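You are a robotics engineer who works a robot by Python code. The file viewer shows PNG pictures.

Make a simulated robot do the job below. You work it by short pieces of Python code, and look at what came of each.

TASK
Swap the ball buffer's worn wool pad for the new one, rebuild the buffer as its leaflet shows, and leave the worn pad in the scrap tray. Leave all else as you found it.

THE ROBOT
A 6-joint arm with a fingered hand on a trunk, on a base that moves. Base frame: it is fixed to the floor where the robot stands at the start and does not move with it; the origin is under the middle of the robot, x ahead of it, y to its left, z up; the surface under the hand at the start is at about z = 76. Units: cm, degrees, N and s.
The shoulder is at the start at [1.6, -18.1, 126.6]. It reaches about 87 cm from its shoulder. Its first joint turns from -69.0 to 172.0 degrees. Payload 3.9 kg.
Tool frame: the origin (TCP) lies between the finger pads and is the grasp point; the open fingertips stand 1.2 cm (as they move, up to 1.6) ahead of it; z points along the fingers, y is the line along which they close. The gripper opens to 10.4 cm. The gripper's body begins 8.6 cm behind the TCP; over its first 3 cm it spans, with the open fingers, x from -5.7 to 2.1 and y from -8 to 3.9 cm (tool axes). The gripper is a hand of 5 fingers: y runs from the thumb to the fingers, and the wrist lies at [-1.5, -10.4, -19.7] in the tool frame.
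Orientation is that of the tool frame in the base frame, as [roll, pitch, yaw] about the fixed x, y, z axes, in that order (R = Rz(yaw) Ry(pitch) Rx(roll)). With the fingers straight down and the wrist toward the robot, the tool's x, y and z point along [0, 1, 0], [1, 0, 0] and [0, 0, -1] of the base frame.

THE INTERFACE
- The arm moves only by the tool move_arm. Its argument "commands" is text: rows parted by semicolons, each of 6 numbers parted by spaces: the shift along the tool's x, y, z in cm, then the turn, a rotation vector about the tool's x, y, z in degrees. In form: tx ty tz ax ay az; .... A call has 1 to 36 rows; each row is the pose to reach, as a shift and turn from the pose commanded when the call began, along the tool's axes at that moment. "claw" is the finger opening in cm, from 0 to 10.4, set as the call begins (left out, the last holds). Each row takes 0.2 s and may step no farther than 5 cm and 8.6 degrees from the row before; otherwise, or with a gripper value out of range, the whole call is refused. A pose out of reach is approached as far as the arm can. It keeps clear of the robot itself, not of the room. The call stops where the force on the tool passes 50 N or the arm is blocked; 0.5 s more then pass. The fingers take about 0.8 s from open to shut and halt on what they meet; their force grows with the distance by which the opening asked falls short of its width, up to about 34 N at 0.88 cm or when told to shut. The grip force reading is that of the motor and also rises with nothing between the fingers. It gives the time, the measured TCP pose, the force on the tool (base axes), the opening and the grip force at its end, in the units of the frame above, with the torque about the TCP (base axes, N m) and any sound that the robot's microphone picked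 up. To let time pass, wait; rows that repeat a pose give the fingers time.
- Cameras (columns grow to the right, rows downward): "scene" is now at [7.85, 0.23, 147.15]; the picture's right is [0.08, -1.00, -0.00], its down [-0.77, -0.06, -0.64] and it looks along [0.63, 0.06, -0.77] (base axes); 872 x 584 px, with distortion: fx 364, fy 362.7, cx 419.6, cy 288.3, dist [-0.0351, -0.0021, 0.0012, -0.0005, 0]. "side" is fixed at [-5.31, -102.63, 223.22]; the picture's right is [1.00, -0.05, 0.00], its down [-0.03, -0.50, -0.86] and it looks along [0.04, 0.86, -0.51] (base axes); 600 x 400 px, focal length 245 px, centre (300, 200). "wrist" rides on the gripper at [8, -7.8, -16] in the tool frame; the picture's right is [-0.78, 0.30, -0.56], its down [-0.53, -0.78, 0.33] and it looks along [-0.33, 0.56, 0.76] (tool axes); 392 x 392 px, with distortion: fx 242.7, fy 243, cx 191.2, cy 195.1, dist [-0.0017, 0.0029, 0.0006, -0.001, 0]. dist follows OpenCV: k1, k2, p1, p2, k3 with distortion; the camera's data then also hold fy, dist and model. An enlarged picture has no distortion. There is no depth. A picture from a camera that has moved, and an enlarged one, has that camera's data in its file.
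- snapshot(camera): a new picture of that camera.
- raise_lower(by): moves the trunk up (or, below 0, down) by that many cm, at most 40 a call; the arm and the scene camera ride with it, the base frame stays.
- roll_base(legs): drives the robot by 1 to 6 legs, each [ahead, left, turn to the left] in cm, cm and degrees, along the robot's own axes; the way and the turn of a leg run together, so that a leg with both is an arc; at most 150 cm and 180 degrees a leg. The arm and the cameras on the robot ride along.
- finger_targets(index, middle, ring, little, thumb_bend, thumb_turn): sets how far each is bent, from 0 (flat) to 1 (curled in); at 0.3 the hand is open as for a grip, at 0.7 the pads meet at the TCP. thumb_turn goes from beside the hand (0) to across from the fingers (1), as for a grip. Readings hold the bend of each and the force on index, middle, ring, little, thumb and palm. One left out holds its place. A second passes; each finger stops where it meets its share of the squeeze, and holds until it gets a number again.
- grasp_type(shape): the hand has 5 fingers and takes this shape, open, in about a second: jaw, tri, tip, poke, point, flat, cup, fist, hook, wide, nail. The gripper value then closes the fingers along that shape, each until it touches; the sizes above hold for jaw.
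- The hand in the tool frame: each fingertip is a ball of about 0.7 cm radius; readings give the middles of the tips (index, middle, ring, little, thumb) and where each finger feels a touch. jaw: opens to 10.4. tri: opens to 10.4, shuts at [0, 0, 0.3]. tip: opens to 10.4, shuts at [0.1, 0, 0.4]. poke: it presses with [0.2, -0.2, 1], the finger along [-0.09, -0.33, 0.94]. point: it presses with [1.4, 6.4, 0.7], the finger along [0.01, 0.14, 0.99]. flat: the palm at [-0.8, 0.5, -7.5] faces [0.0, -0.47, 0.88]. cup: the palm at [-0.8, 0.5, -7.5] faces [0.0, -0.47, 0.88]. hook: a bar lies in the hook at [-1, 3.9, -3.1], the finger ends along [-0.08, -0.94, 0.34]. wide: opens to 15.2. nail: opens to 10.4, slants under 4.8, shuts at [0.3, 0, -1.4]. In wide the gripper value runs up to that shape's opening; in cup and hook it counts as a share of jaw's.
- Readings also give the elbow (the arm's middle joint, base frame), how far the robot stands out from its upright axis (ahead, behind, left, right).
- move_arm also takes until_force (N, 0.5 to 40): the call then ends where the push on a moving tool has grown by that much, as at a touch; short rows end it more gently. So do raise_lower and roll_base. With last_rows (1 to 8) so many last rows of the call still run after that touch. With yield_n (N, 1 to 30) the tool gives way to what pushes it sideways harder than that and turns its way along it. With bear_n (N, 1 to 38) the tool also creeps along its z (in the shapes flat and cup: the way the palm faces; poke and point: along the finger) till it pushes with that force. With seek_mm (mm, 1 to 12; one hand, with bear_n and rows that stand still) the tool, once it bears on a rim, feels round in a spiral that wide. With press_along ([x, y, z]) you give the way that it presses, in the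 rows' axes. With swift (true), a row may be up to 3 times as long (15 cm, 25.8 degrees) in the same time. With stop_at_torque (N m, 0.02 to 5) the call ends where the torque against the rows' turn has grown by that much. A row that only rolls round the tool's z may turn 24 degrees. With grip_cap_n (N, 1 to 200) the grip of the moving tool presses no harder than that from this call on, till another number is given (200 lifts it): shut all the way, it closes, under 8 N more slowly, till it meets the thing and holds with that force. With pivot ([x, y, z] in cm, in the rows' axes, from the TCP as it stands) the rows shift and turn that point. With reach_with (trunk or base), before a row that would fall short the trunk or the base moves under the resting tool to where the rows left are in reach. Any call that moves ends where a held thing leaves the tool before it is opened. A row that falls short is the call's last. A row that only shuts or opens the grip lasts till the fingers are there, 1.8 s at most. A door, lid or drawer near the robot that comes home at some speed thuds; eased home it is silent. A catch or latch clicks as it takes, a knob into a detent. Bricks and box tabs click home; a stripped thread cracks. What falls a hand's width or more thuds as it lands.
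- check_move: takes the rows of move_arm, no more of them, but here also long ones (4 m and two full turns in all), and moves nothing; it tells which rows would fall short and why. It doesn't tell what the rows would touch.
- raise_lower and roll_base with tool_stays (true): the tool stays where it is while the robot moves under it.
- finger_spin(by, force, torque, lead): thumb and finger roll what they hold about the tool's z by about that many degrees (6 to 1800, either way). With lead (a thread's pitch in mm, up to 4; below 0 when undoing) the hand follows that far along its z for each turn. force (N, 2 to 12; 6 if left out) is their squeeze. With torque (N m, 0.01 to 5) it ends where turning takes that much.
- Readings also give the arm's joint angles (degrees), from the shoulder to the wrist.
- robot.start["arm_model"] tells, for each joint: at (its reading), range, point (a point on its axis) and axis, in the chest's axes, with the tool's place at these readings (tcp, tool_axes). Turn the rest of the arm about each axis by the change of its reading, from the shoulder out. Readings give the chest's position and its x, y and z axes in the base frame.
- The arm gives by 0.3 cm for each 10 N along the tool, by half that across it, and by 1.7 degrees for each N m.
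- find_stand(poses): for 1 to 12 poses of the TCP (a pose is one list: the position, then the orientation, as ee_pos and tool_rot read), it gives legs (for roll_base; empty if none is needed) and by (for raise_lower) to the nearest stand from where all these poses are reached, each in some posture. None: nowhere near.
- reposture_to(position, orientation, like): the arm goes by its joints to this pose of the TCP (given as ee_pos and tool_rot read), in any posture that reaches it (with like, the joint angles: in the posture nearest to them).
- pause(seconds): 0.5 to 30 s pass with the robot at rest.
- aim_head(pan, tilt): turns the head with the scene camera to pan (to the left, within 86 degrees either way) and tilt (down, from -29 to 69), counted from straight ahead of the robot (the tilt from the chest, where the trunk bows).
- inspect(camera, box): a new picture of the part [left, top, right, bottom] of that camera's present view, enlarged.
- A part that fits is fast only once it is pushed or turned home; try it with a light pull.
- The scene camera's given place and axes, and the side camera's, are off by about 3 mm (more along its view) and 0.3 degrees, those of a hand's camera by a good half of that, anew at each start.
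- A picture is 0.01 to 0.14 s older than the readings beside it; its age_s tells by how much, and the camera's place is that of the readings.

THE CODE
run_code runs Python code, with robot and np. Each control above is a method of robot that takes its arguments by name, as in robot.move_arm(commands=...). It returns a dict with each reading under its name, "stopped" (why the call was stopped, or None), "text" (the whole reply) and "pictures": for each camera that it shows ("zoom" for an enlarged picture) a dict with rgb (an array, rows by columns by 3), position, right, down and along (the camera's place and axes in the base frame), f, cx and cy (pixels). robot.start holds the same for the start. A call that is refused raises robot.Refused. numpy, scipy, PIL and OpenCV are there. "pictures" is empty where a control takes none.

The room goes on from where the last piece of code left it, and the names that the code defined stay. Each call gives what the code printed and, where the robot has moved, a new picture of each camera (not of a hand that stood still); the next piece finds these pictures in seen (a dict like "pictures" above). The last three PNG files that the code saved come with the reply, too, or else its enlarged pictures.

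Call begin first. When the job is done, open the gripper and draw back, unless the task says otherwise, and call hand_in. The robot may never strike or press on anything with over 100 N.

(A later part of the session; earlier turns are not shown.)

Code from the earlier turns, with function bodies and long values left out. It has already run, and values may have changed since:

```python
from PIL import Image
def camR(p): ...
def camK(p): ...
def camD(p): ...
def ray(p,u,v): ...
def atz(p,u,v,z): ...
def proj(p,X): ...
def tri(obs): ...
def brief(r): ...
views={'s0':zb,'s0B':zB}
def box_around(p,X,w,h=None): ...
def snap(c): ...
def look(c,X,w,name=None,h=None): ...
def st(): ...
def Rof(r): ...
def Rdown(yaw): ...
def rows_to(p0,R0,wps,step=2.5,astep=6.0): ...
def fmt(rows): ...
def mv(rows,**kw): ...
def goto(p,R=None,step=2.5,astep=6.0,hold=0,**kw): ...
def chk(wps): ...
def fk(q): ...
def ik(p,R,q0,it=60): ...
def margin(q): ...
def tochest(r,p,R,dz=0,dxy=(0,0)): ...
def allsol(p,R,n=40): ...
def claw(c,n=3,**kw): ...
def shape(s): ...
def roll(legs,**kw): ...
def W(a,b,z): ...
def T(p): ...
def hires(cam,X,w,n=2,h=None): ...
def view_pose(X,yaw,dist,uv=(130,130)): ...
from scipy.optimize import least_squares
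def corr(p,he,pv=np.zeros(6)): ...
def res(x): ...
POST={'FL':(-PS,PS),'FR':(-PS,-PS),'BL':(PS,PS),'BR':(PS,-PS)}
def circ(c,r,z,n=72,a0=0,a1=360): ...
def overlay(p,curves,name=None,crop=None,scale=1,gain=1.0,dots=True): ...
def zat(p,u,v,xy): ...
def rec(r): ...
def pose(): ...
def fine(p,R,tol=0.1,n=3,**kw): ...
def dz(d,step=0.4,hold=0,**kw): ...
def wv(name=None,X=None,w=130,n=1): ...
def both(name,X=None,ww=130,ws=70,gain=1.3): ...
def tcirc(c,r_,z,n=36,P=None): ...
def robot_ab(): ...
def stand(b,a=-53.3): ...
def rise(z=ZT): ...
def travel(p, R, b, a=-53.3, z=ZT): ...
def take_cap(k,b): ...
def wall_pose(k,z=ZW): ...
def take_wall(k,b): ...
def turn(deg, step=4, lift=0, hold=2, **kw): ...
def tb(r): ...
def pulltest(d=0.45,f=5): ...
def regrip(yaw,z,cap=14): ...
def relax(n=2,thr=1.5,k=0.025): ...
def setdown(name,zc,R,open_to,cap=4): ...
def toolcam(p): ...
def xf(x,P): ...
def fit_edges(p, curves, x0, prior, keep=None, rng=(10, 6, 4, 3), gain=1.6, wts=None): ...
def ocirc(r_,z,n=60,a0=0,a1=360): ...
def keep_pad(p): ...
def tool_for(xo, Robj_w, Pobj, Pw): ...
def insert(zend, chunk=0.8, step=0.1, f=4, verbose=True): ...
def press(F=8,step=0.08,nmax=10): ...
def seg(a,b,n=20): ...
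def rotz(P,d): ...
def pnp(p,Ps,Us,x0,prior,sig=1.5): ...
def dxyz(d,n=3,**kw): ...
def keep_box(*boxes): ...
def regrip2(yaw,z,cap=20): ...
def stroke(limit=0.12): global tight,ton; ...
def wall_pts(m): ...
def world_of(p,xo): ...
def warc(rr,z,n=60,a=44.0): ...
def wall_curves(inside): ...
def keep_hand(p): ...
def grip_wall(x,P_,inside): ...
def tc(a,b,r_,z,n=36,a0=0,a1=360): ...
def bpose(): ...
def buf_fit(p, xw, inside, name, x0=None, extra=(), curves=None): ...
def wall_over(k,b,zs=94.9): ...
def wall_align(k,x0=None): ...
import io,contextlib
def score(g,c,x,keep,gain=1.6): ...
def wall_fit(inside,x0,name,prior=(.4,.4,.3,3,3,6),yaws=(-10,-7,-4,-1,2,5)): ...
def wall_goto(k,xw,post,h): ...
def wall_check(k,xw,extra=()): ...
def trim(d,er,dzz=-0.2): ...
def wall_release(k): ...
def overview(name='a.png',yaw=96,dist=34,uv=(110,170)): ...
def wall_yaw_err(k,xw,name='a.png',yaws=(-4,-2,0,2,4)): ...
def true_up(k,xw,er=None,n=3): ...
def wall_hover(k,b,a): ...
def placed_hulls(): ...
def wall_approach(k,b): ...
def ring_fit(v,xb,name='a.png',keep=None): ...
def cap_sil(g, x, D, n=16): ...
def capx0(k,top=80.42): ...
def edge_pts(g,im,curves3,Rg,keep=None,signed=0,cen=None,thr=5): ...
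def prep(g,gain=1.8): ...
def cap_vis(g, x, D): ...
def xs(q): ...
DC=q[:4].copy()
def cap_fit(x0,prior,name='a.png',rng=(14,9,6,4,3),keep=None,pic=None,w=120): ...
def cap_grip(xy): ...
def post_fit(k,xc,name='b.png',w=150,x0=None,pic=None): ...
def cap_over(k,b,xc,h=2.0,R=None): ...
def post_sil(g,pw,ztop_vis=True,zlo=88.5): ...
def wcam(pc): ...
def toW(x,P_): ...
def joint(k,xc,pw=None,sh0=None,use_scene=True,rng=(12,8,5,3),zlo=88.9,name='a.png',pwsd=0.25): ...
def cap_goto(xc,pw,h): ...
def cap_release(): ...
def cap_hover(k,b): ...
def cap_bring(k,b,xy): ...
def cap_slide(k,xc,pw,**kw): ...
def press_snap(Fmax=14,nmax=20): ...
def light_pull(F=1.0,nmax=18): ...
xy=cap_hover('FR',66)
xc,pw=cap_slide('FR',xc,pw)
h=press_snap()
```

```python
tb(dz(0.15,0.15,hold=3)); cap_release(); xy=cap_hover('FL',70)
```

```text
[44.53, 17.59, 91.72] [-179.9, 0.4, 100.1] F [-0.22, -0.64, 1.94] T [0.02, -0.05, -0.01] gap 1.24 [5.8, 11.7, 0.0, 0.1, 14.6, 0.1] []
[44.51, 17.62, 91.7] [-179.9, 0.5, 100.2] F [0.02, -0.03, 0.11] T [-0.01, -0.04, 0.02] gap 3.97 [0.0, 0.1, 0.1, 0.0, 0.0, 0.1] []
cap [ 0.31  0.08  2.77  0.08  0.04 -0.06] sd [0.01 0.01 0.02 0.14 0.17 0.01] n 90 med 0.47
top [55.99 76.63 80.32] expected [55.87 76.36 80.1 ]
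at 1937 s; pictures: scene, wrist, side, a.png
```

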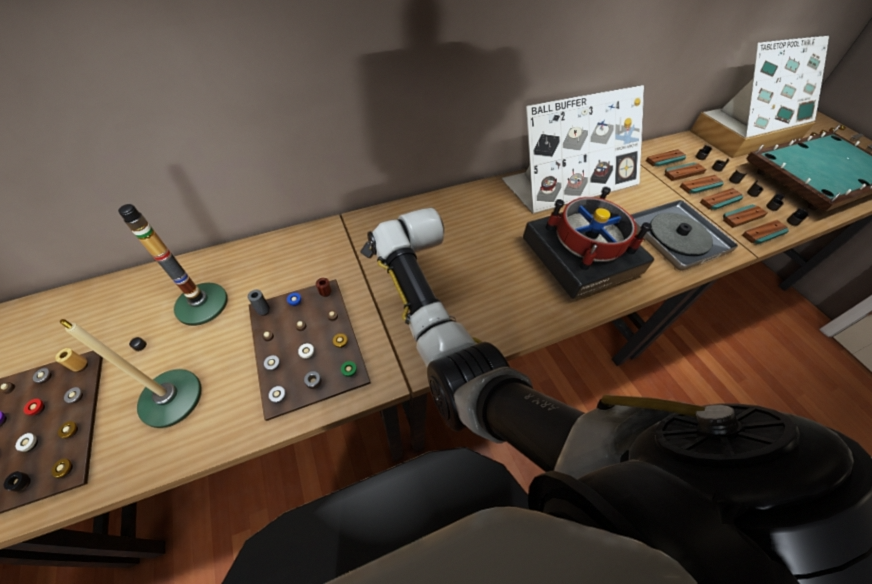

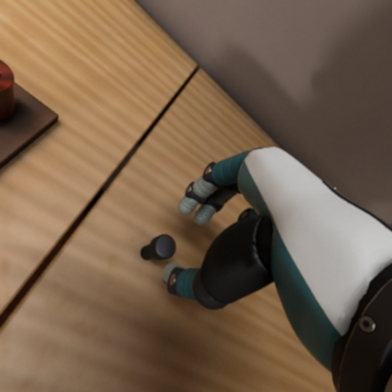

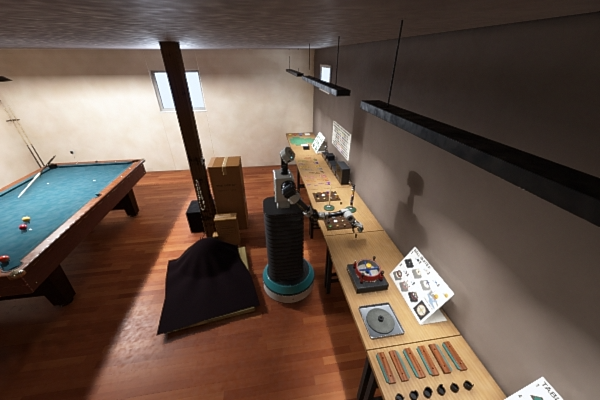

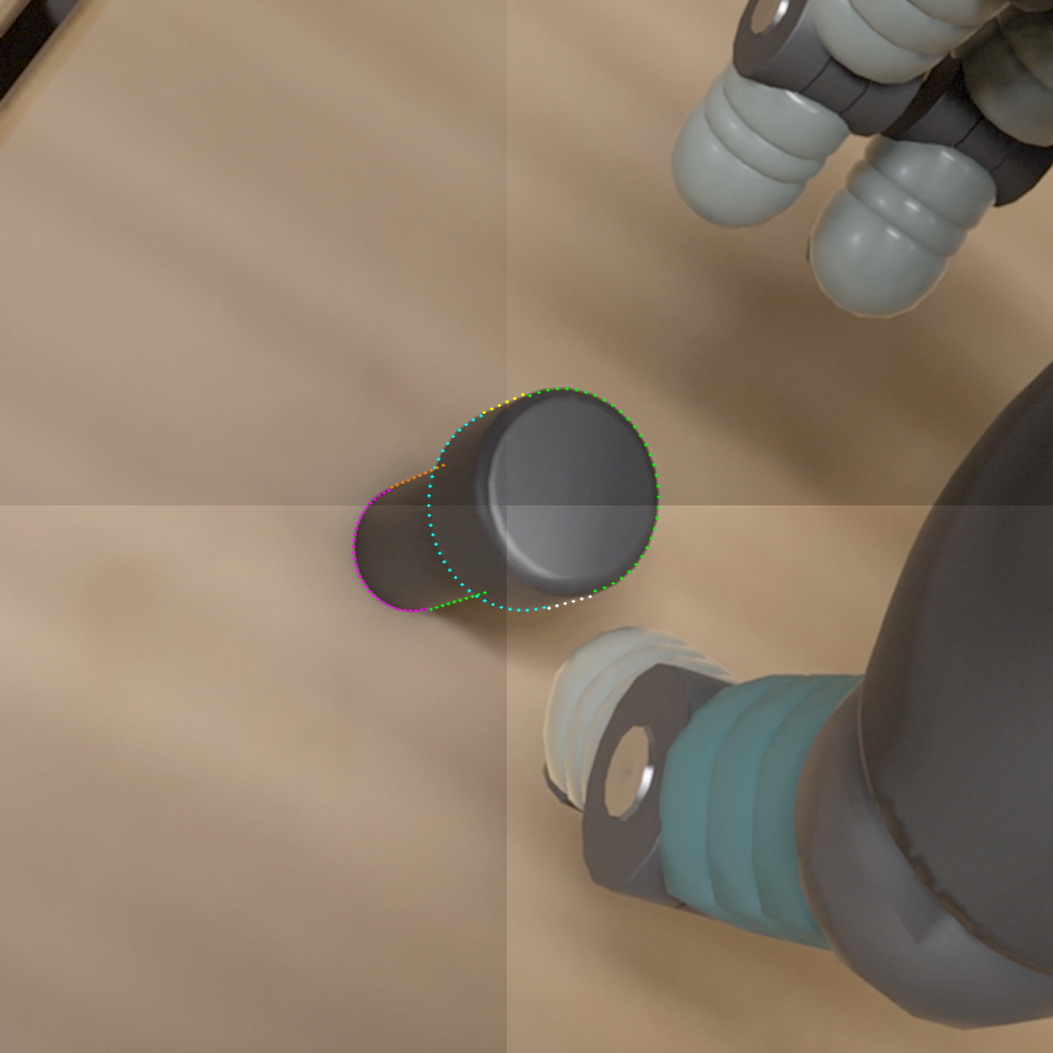

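```python
xc,pw,d,er=cap_bring('FL',44.5,xy)
```

```text
at [55.8  76.73 80.01] [55.82 76.6  80.07]
grip 1.37 [2.6, 2.9, 0.0, 0.0, 4.8, 0.0] [0.03, 0.16, 0.24] [[0.92, 0.92, 0.35], [-0.87, 1.34, 0.43], [-2.49, -0.73, -6.4], [-3.6, -0.75, -6.82], [-0.05, -1.83, 0.34]]
grip 1.22 [5.4, 6.8, 0.0, 0.0, 11.6, 0.1] [0.05, 0.0, 0.09] [[0.92, 0.92, 0.35], [-0.87, 1.34, 0.43], [-2.48, -0.44, -6.51], [-3.61, -0.62, -7.02], [-0.06, -1.66, 0.33]] [[0.58, 0.52, 0.41], [-0.71, 0.81, 0.42], None, None, [-0.19, -1.28, 0.26]]
[55.83, 76.64, 84.15] [180.0, 0.0, 99.9] F [0.28, 0.35, -0.02] T [-0.02, 0.01, 0.01] gap 1.22 [5.4, 6.8, 0.0, 0.0, 11.5, 0.0] []
cap [-0.21  0.06 -0.22  0.84  0.41  0.  ] sd [0.04 0.04 0.06 0.32 0.29 0.01] n 71 med 0.1
q [-0.25  0.08 -0.28  1.96  0.41 43.15 32.24  0.26 -0.45] sd [0.04 0.05 0.08 0.35 0.29 0.01 0.01 0.01 0.02] n [106, 112] med 0.47
post [43.15 32.24 90.65] cap bottom [43.26 32.04 92.69] d [-0.12  0.2  -2.04] turn needed [ 0.14 -0.97  0.  ]
at 1960 s; pictures: scene, wrist, side, b.png, a.png
```

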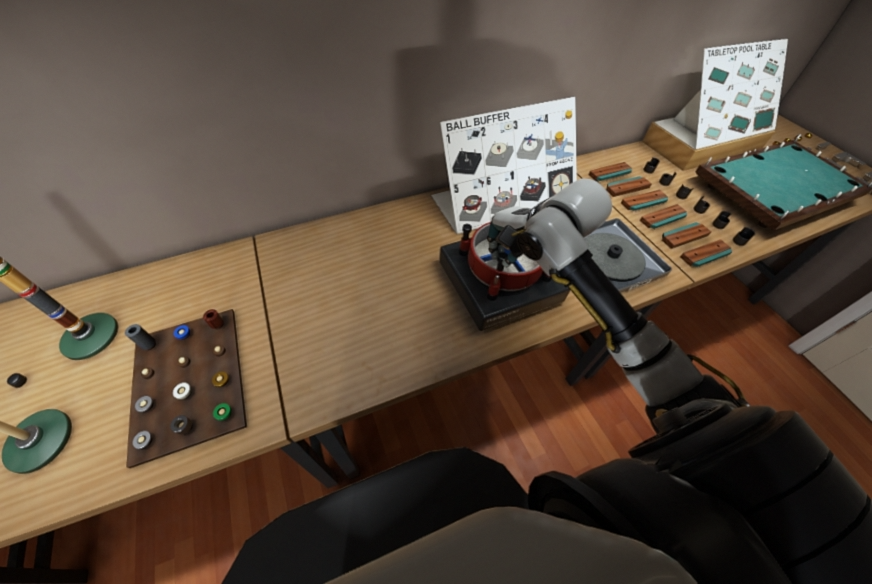

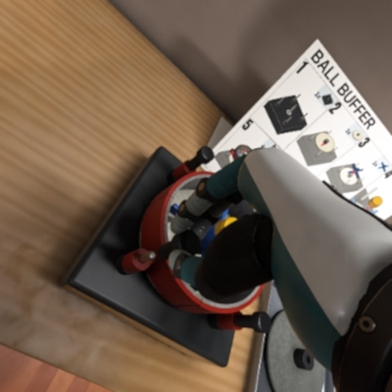

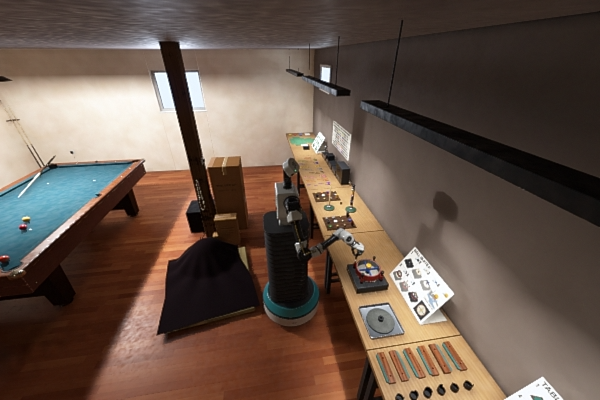

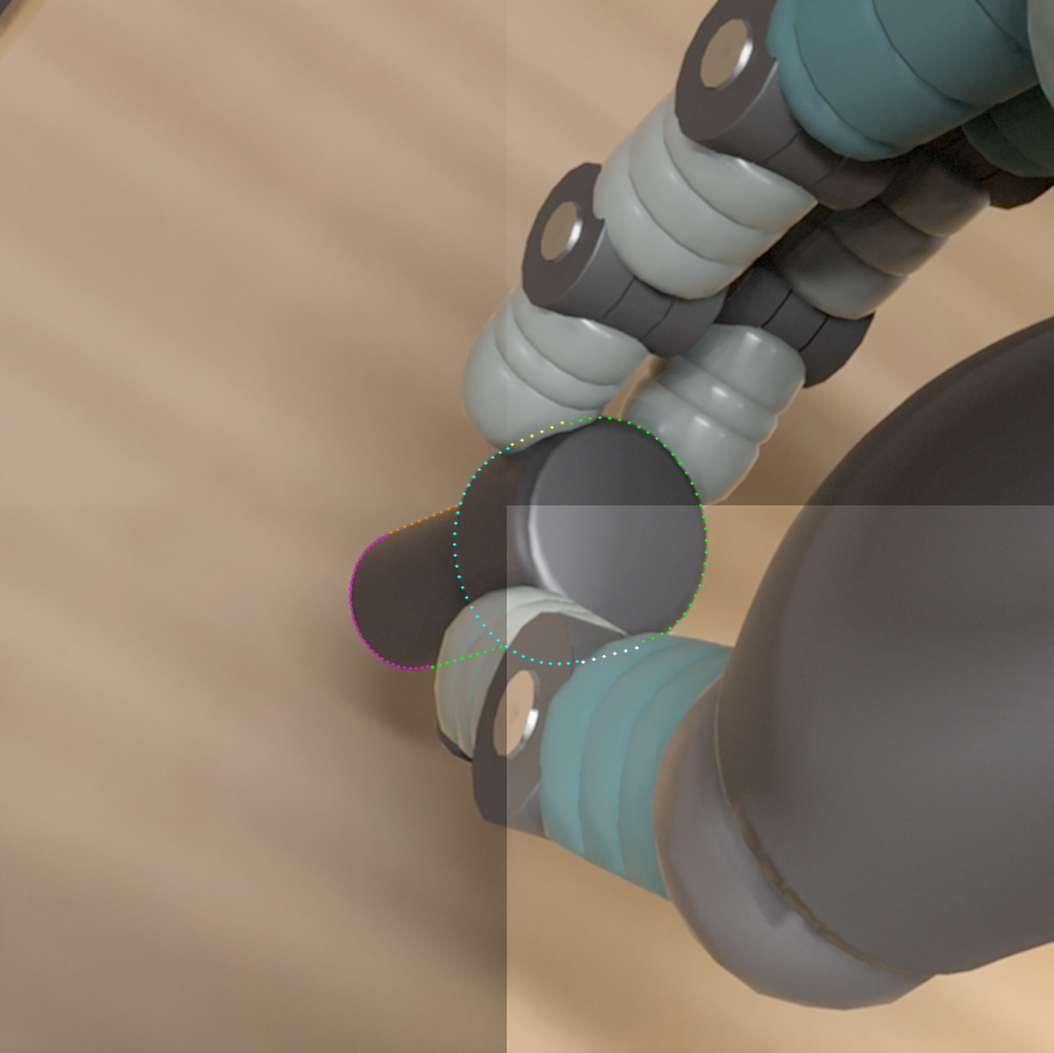

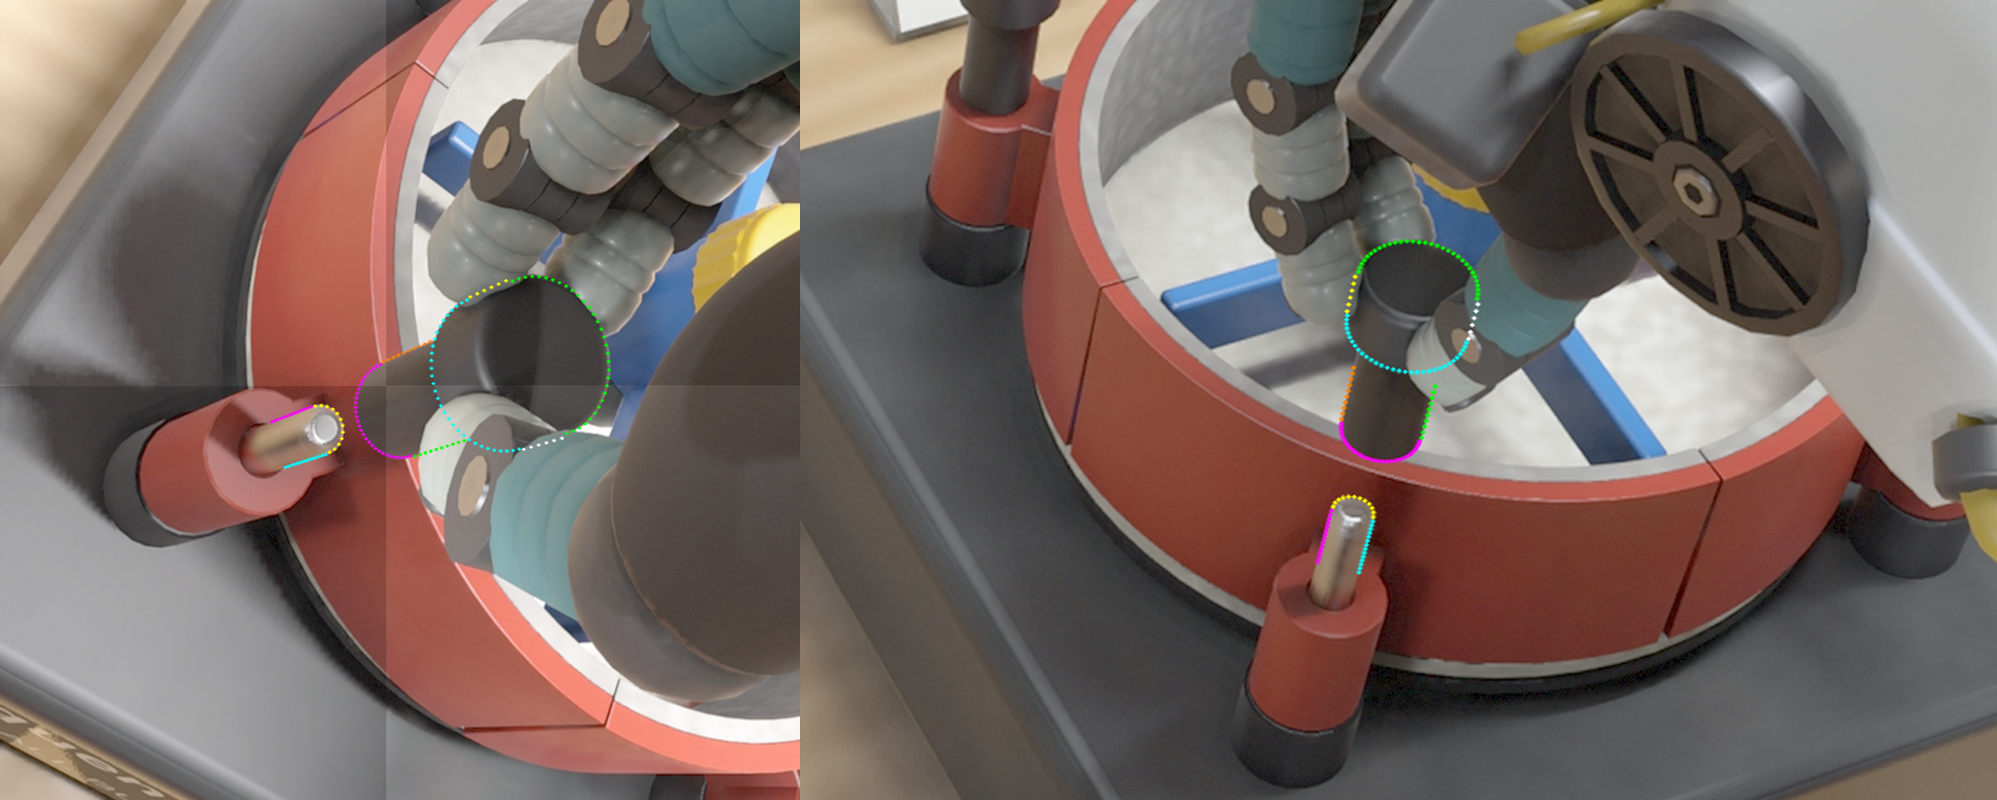

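```python
xc,pw=cap_slide('FL',xc,pw,pwsd=0.1)
```

```text
q [-0.27  0.01 -0.25 -0.09  1.14 43.16 32.3   0.2  -0.43] sd [0.04 0.04 0.07 0.32 0.29 0.08 0.06 0.01 0.02] n [86, 94] med 0.47
post [43.16 32.3  90.65] cap bottom [43.18 32.38 90.86] d [-0.03 -0.09 -0.21] turn needed [-0.81  1.46  0.  ]
[43.05, 32.49, 93.8] [178.5, 0.6, 100.0] F [0.18, 0.15, -0.3] T [0.0, 0.01, 0.01] gap 1.12 [4.5, 8.5, 0.0, 0.0, 10.4, 0.1] []
[43.06, 32.59, 93.1] [178.5, 0.6, 100.0] F [0.2, 0.02, -0.02] T [0.0, -0.01, -0.02] gap 1.2 [4.5, 9.4, 0.0, 0.0, 11.4, 0.0] []
[42.98, 32.56, 92.4] [178.5, 0.6, 100.0] F [1.55, -0.14, 0.99] T [-0.02, -0.06, 0.01] gap 1.2 [4.7, 9.9, 0.0, 0.0, 10.7, 0.1] []
[43.17, 32.53, 91.88] [178.5, 0.5, 100.0] F [-0.38, -0.11, -0.16] T [0.01, 0.01, 0.03] gap 1.2 [4.9, 8.5, 0.0, 0.1, 10.8, 0.0] []
[43.18, 32.53, 91.89] [178.5, 0.5, 100.0] F [-0.3, -0.18, 0.02] T [-0.04, 0.03, -0.03] gap 1.2 [4.7, 8.5, 0.0, 0.0, 10.8, 0.1] []
at 1973 s; pictures: scene, wrist, side, a.png, b.png
```

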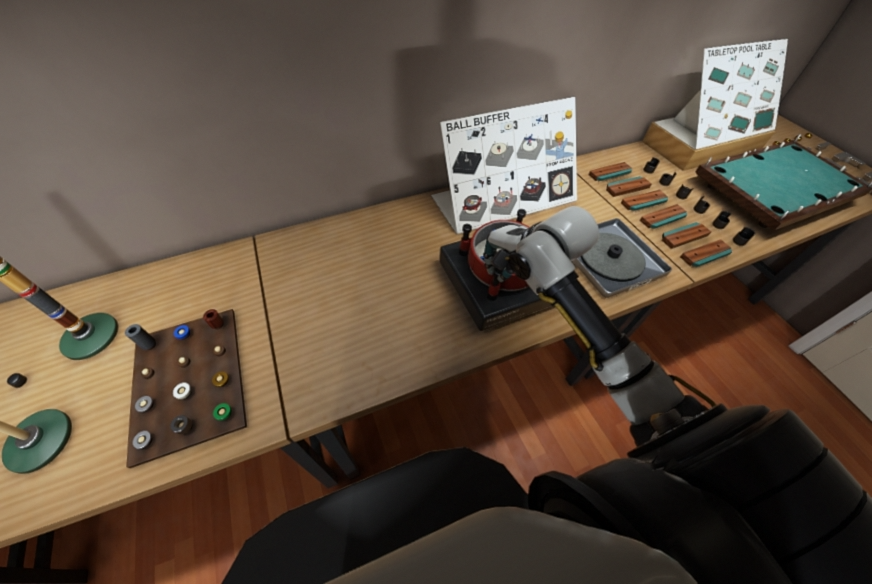

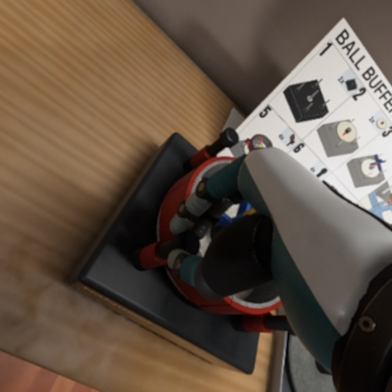

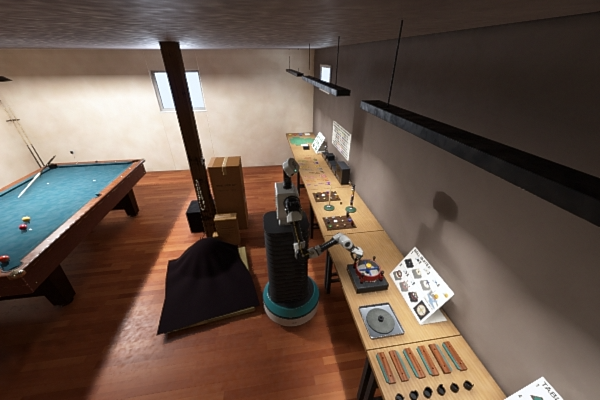

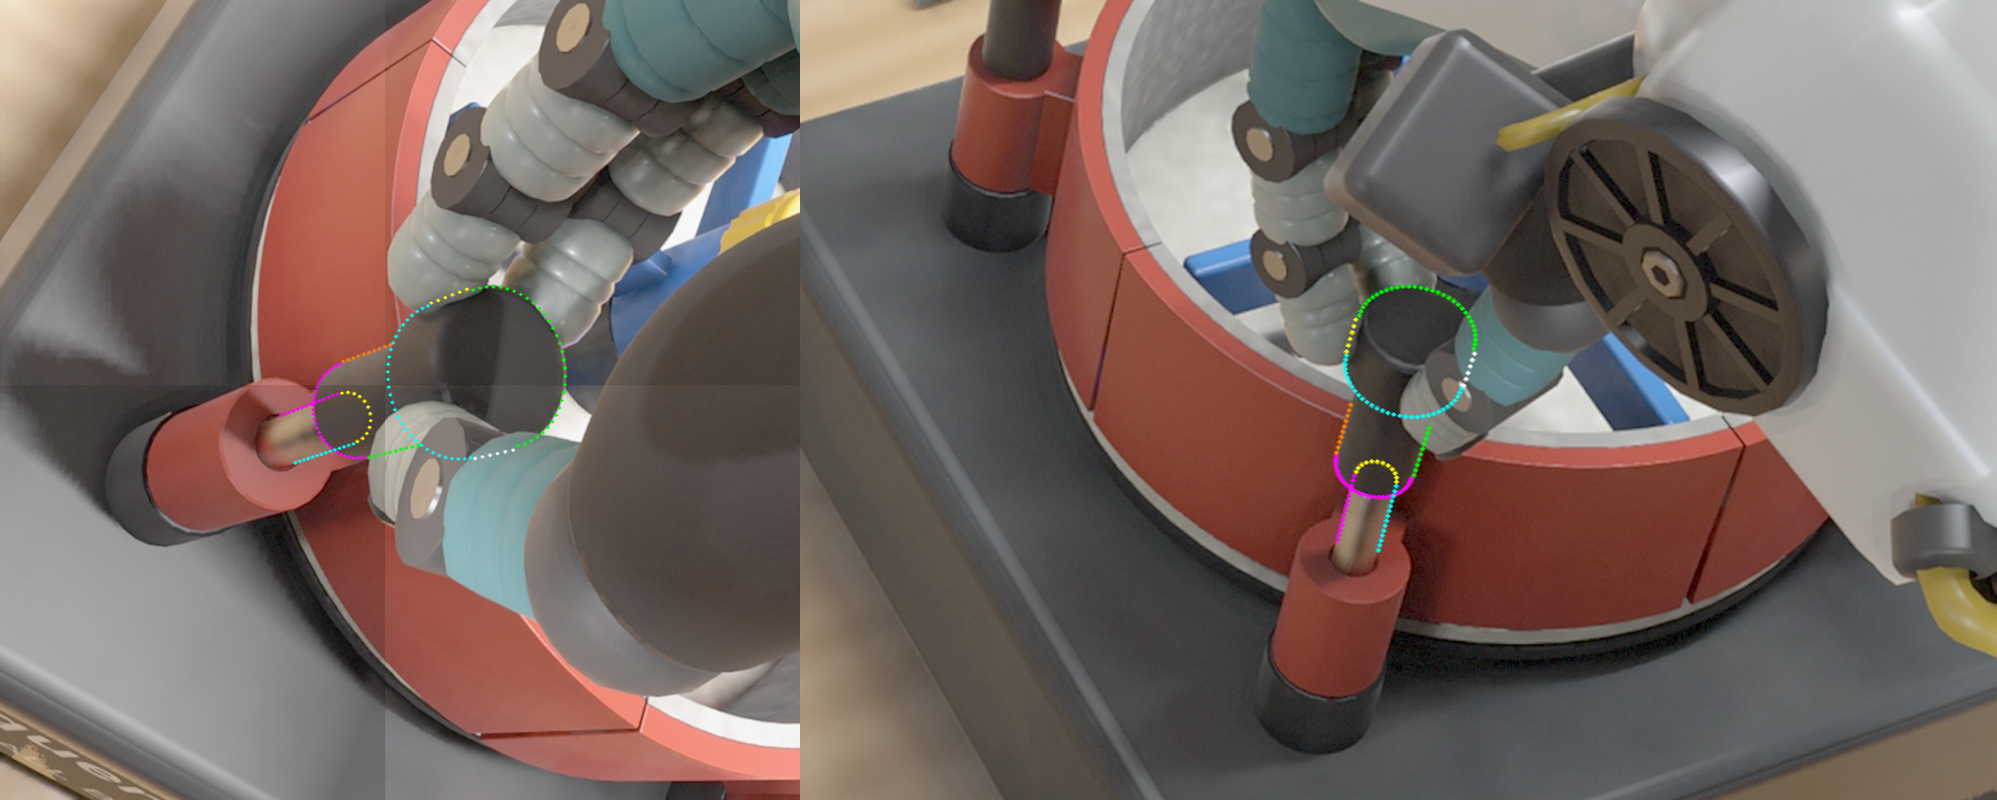

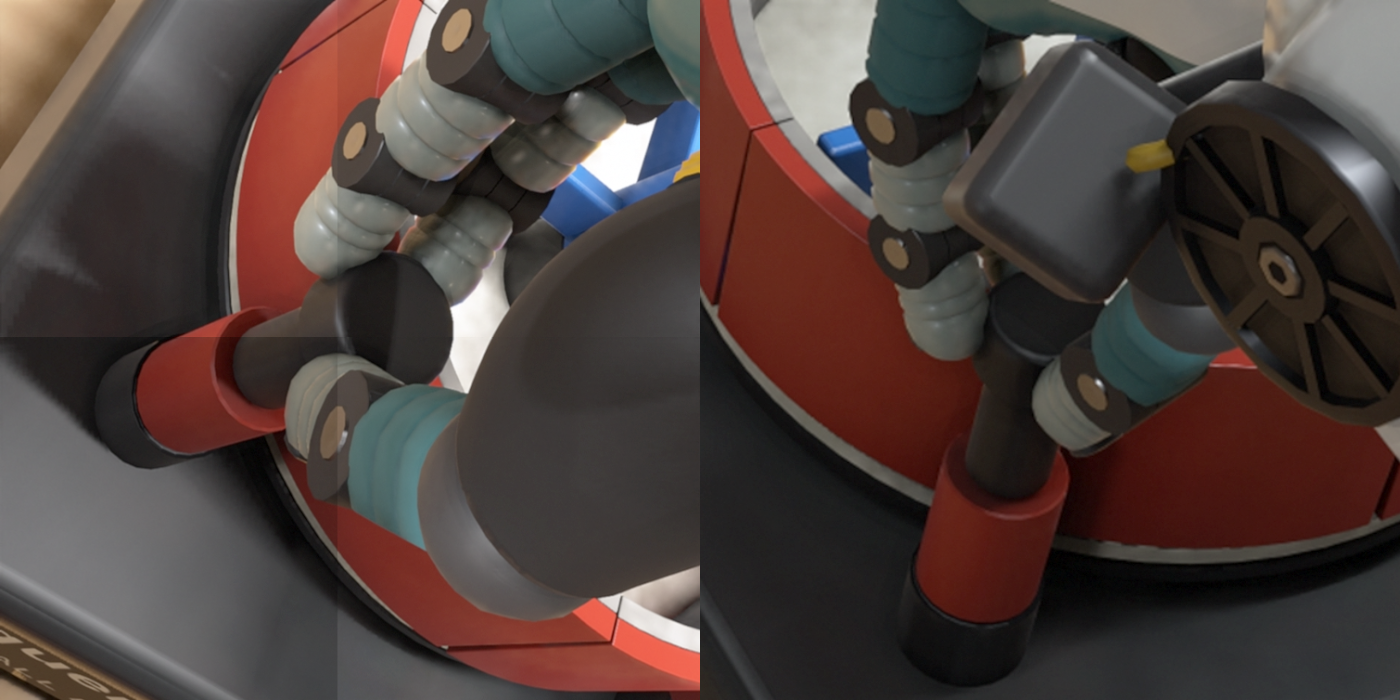

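```python
h=press_snap(); print('snap',h)
if h: print('holds',light_pull()); tb(dz(-0.2,0.1,hold=3))
```

```text
[43.14, 32.54, 91.85] [178.5, 0.6, 100.0] F [-0.23, 0.09, -0.25] T [0.01, -0.04, 0.0] gap 1.2 [4.8, 8.5, 0.0, 0.0, 10.8, 0.1] []
[43.11, 32.58, 91.7] [178.5, 0.6, 100.0] F [-0.16, 0.17, 1.03] T [-0.03, -0.01, 0.01] gap 1.2 [4.9, 8.5, 0.1, 0.0, 11.0, 0.1] []
[43.11, 32.57, 91.77] [178.5, 0.6, 100.0] F [-0.66, -1.02, 2.77] T [0.0, 0.05, 0.03] gap 1.21 [5.8, 10.6, 0.0, 0.0, 15.3, 0.0] []
[43.07, 32.57, 91.76] [178.5, 0.6, 100.0] F [-0.01, -1.34, 3.48] T [-0.02, 0.02, 0.04] gap 1.21 [5.8, 11.7, 0.0, 0.0, 15.8, 0.0] []
[43.09, 32.56, 91.75] [178.5, 0.6, 100.0] F [-0.53, -0.65, 4.7] T [-0.01, 0.07, -0.03] gap 1.22 [6.3, 11.5, 0.0, 0.0, 16.6, 0.0] []
[43.11, 32.56, 91.73] [178.4, 0.7, 100.0] F [-0.96, -0.4, 6.32] T [-0.01, 0.05, 0.03] gap 1.24 [6.4, 11.6, 0.0, 0.0, 17.2, 0.0] []
[43.17, 32.54, 91.67] [178.4, 0.7, 100.0] F [-1.76, -0.17, 7.98] T [-0.07, 0.03, 0.02] gap 1.24 [6.5, 11.8, 0.0, 0.0, 17.9, 0.1] []
[43.17, 32.54, 91.67] [178.3, 0.8, 100.0] F [-1.7, -0.51, 10.04] T [-0.02, 0.05, -0.02] gap 1.25 [6.7, 12.1, 0.1, 0.0, 18.2, 0.0] ['heard: snap']
snap True
91.68 [0.37, 0.51, 7.21] []
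91.7 [-1.14, -0.24, 5.52] []
91.76 [-1.23, 0.55, 3.99] []
91.76 [-0.59, 0.31, 3.6] []
91.78 [0.71, -0.12, 2.17] []
91.77 [-0.02, 0.97, 1.66] []
91.8 [0.49, 0.69, -0.28] []
91.81 [-0.76, 0.56, -1.06] []
holds True
[43.06, 32.58, 91.8] [178.4, 0.6, 100.0] F [-1.82, 0.72, 0.23] T [0.01, 0.08, 0.01] gap 1.23 [5.3, 9.2, 0.0, 0.0, 11.5, 0.0] []
at 1990 s; pictures: scene, wrist, side
```

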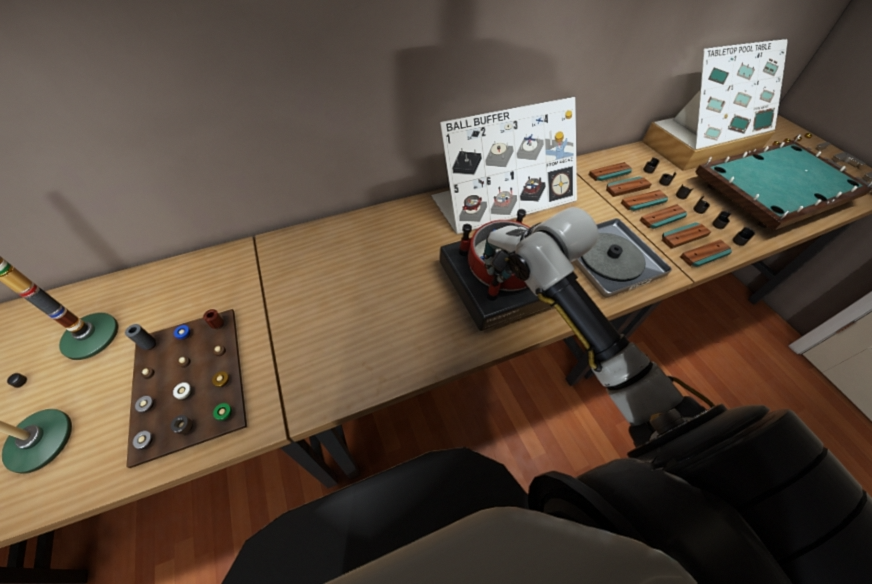

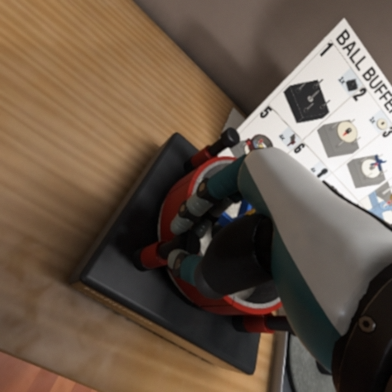

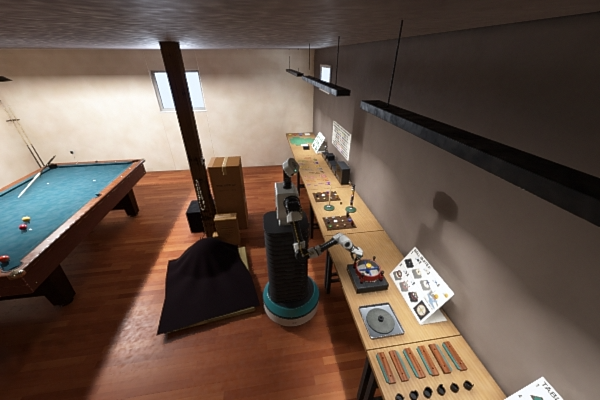

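```python
cap_release(); p,R=view_pose(W(0,0,88),96,36,(110,170)); travel(p,R,28,z=101); goto(p,R,hold=3); st()
v=hires('wrist',W(0,0,88),215,3); views['done1']=v; Image.fromarray(np.uint8(255*(v['rgb']/255.)**(1/1.4))).save('a.png')
s=hires('scene',W(0,0,87),150,2); Image.fromarray(np.uint8(255*(s['rgb']/255.)**(1/1.4))).save('b.png')
s2=hires('scene',W(23,-18,88),190,2); Image.fromarray(s2['rgb']).save('c.png')
```

```text
[43.14, 32.59, 91.77] [178.4, 0.6, 100.0] F [0.07, 0.02, 0.49] T [-0.02, 0.01, 0.01] gap 3.81 [0.0, 0.0, 0.0, 0.0, 0.0, 0.0] []
at 2003 s; pictures: scene, wrist, side, a.png, b.png, c.png
```

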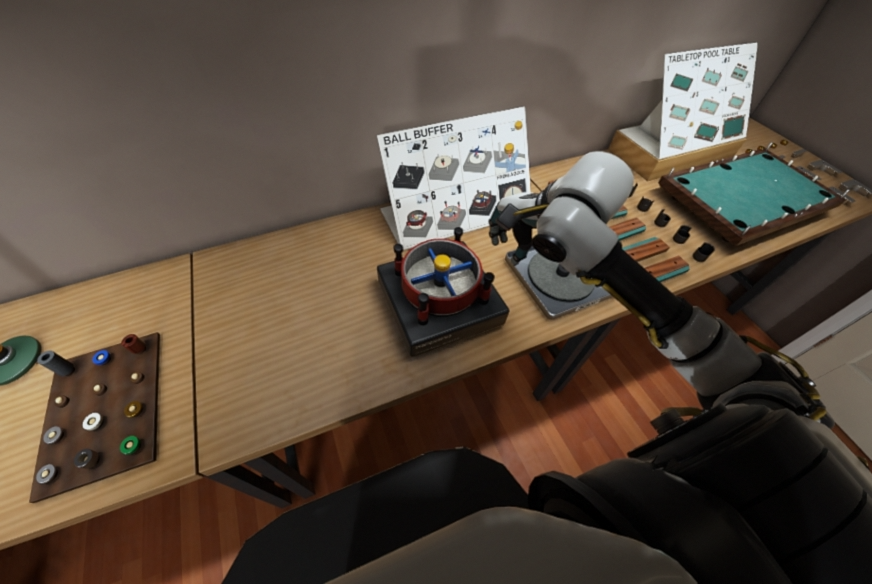

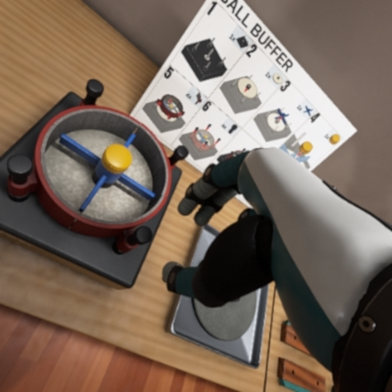

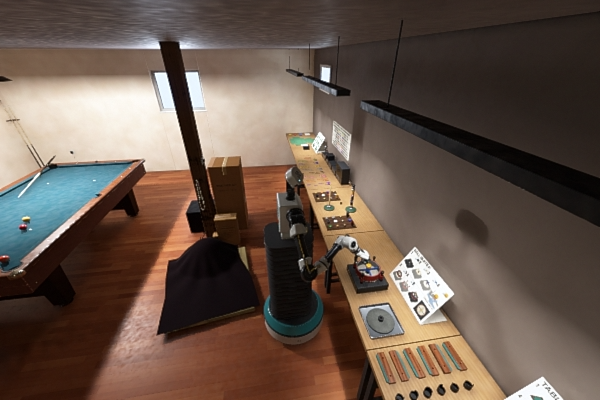

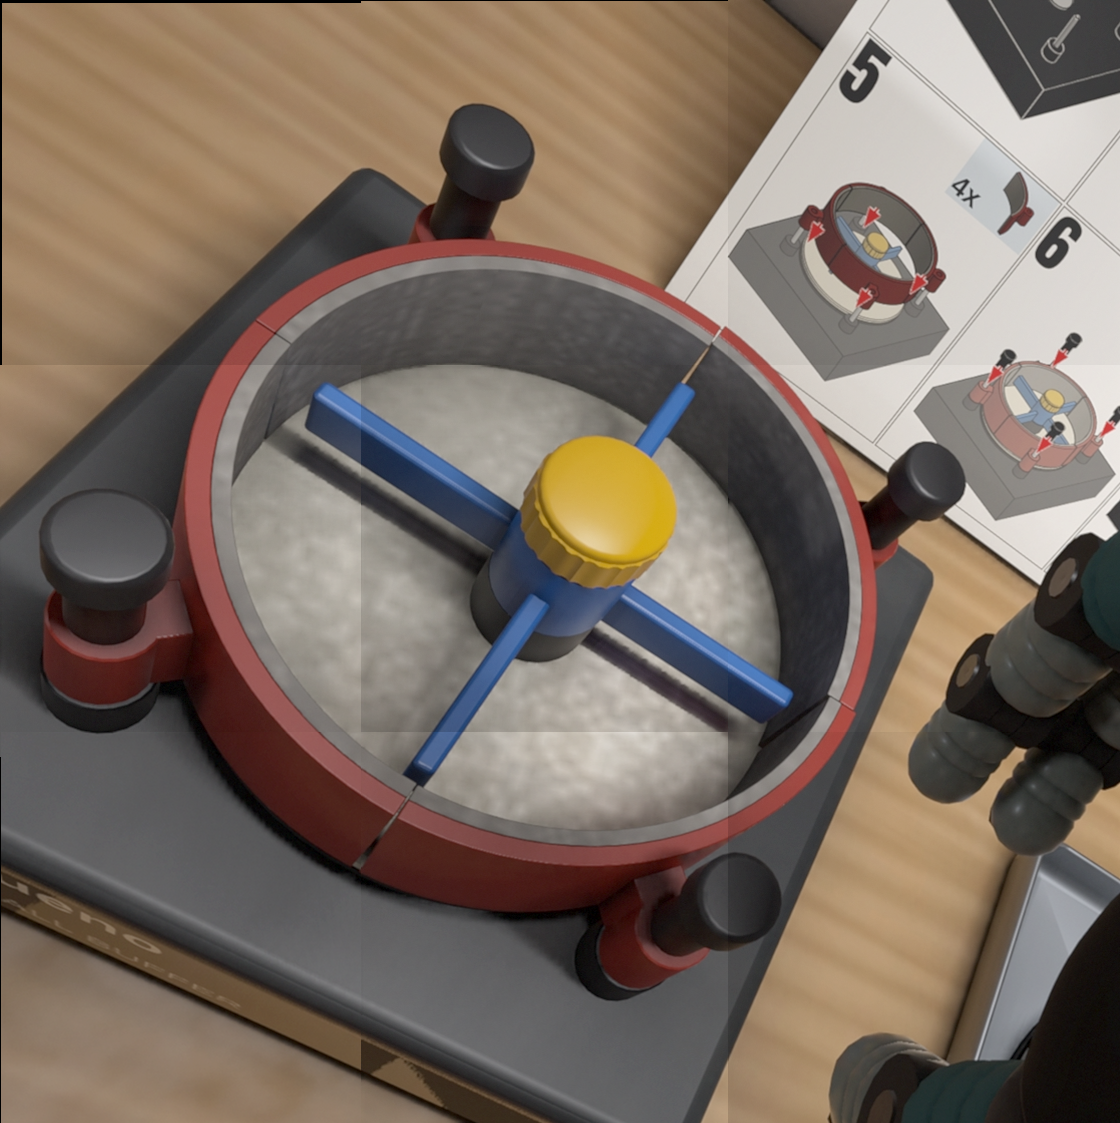

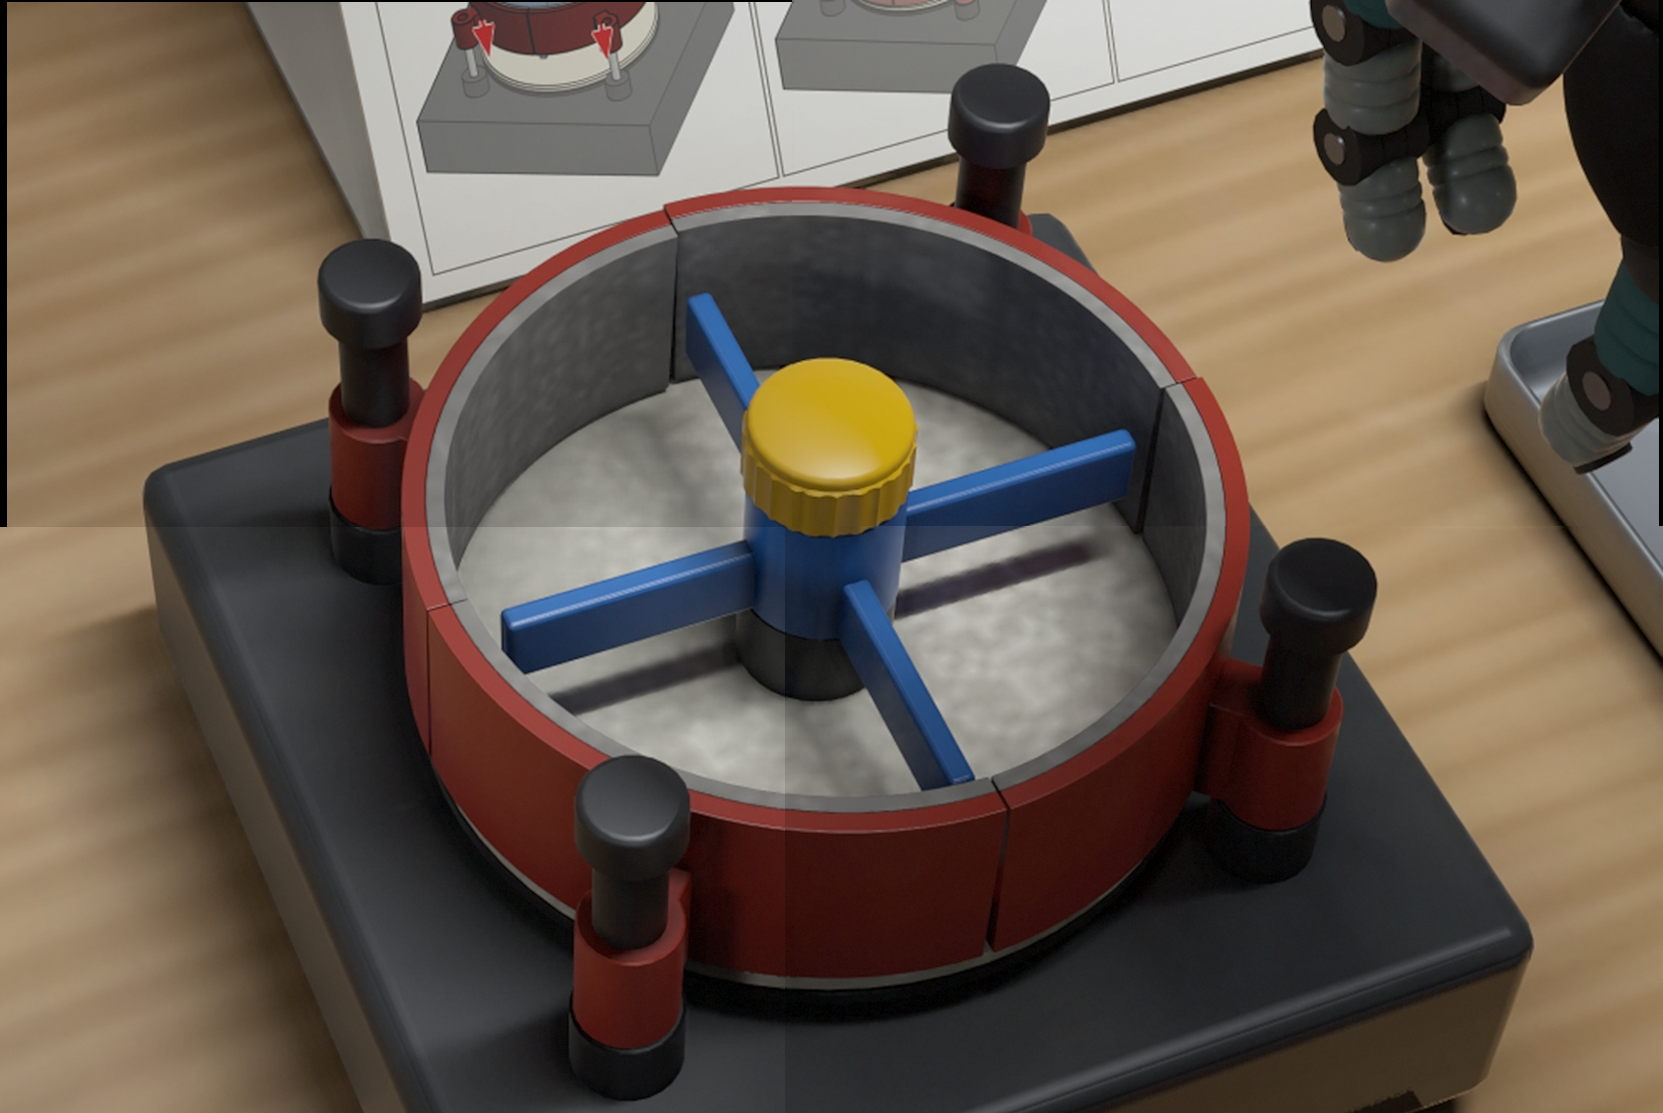

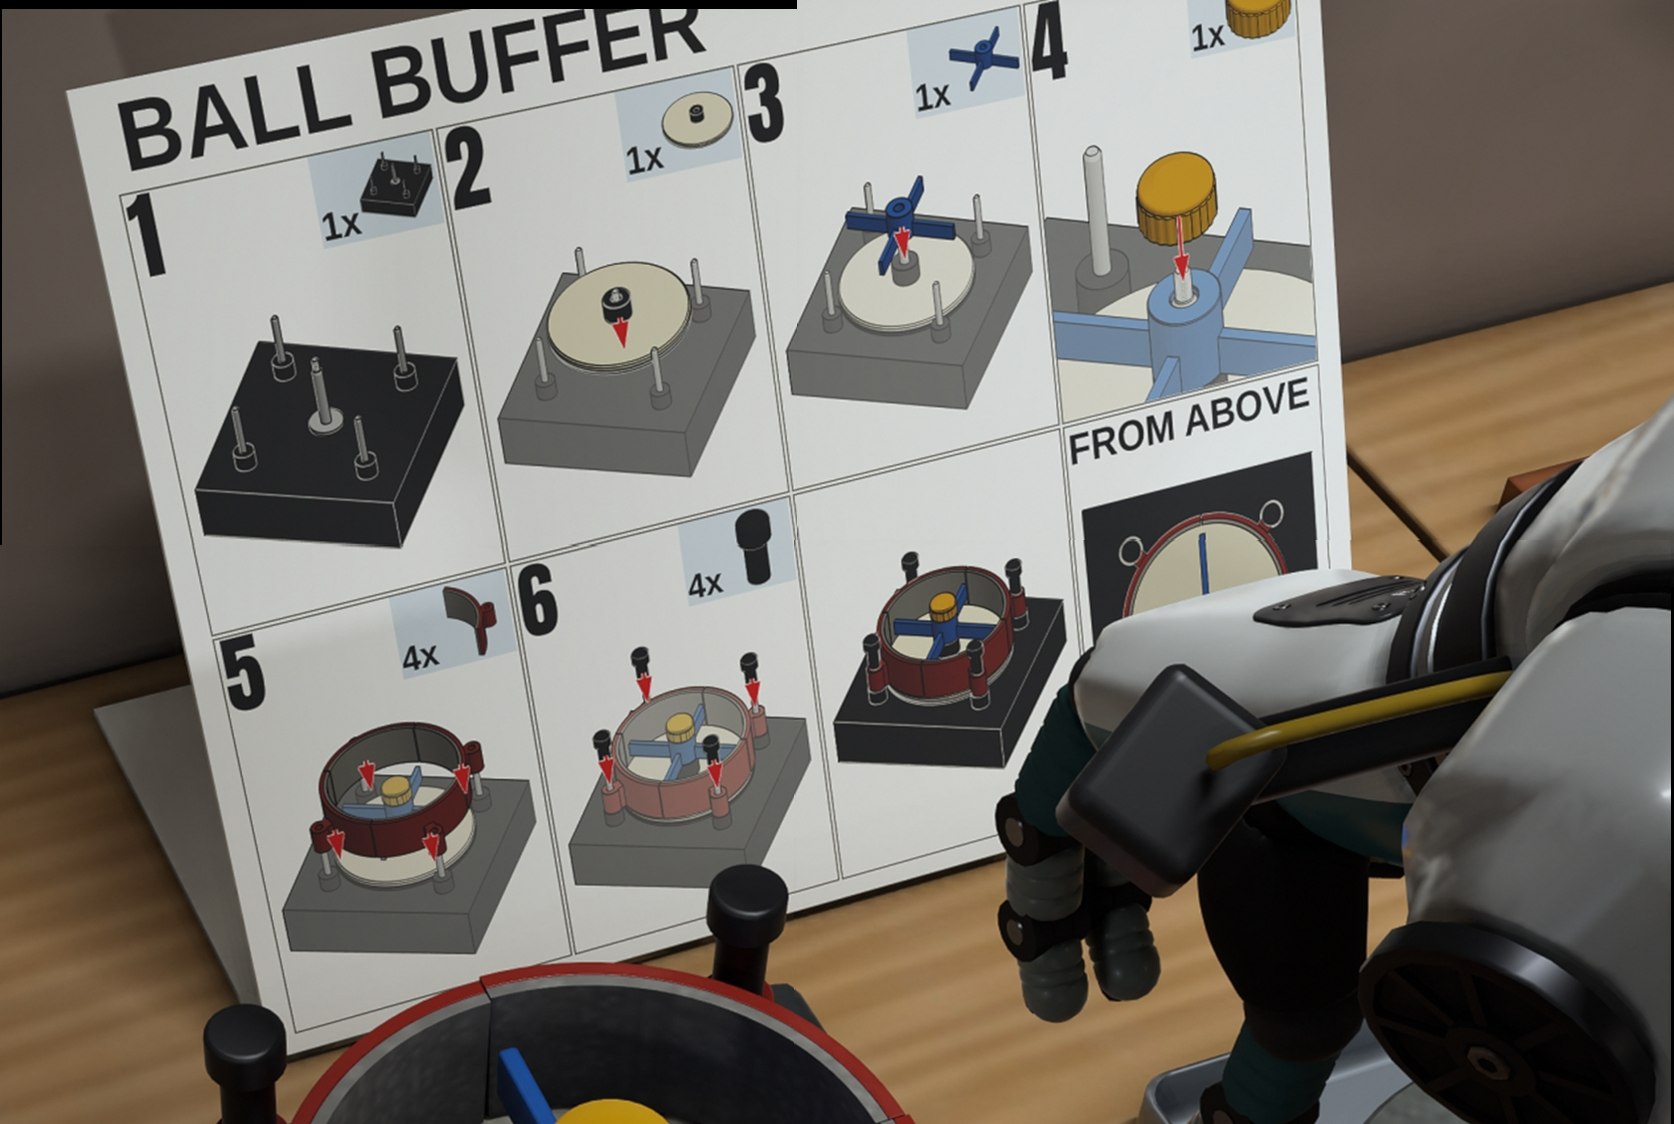

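```python
def top_heights(v):
    with contextlib.redirect_stdout(io.StringIO()):
        xb=fit_edges(v,[tc(0,0,8.75,90.2,180),tc(0,0,7.91,90.2,180)],bpose(),np.array([.25,.25,.2,.2,.2,.01]),rng=(12,8,6,4,3))
    im=prep(v,1.6); out={}
    for k in POST:
        x=np.r_[xf(xb,[*POST[k],4.1])[0],180,0,0]
        if not(60<proj(v,x[:3])[0]<v['rgb'].shape[1]-60): continue
        z=np.array([0.,0,0])
        for Rg in (12,8,5,3):
            xx=x+np.r_[z,0,0,0]; C=cap_sil(v,xx,DC); E=[e for e in edge_pts(v,im,[xf(xx,c) for c in C],Rg) if e[0] in(0,3,5)]
            f=lambda z: np.r_[[(proj(v,xf(x+np.r_[z,0,0,0],C[ci][pi]))[0]-u)@n/2 for ci,pi,n,u in E],z[:2]/0.015]
            z=least_squares(f,z,loss='soft_l1').x
        out[k]=round(float(4.1+z[2]-2.2),2)
    return out
for n in ('w1','w2','done1'):
    try: print(n,'cap top above wall top',top_heights(views[n]))
    except Exception as e: print(n,e)
claw(10.4,5,grip_cap_n=200); rise(110); r=goto(W(-16,-2,112),Rdown(96),hold=2); print(r['stopped'],r['ee_pos'],r['joint angles']); st()
s=hires('scene',W(-3.9,-33.2,78),150,2); Image.fromarray(s['rgb']).save('a.png')
Image.fromarray(robot.start['pictures']['scene']['rgb']).save('b.png')
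```

```text
w1 cap top above wall top {'FR': 12.09, 'BL': -5.85, 'BR': -10.18}
w2 cap top above wall top {'FL': 22.92, 'FR': -3.97, 'BL': 0.1, 'BR': -20.99}
done1 cap top above wall top {'FL': 13.05, 'FR': 7.99, 'BL': -9.26, 'BR': -17.1}
None [40.37, 18.07, 110.46] [1.8, 79.2, 0.0, 137.0, 56.2, -73.6, 48.6]
at 2013 s; pictures: scene, wrist, side, a.png, b.png
```

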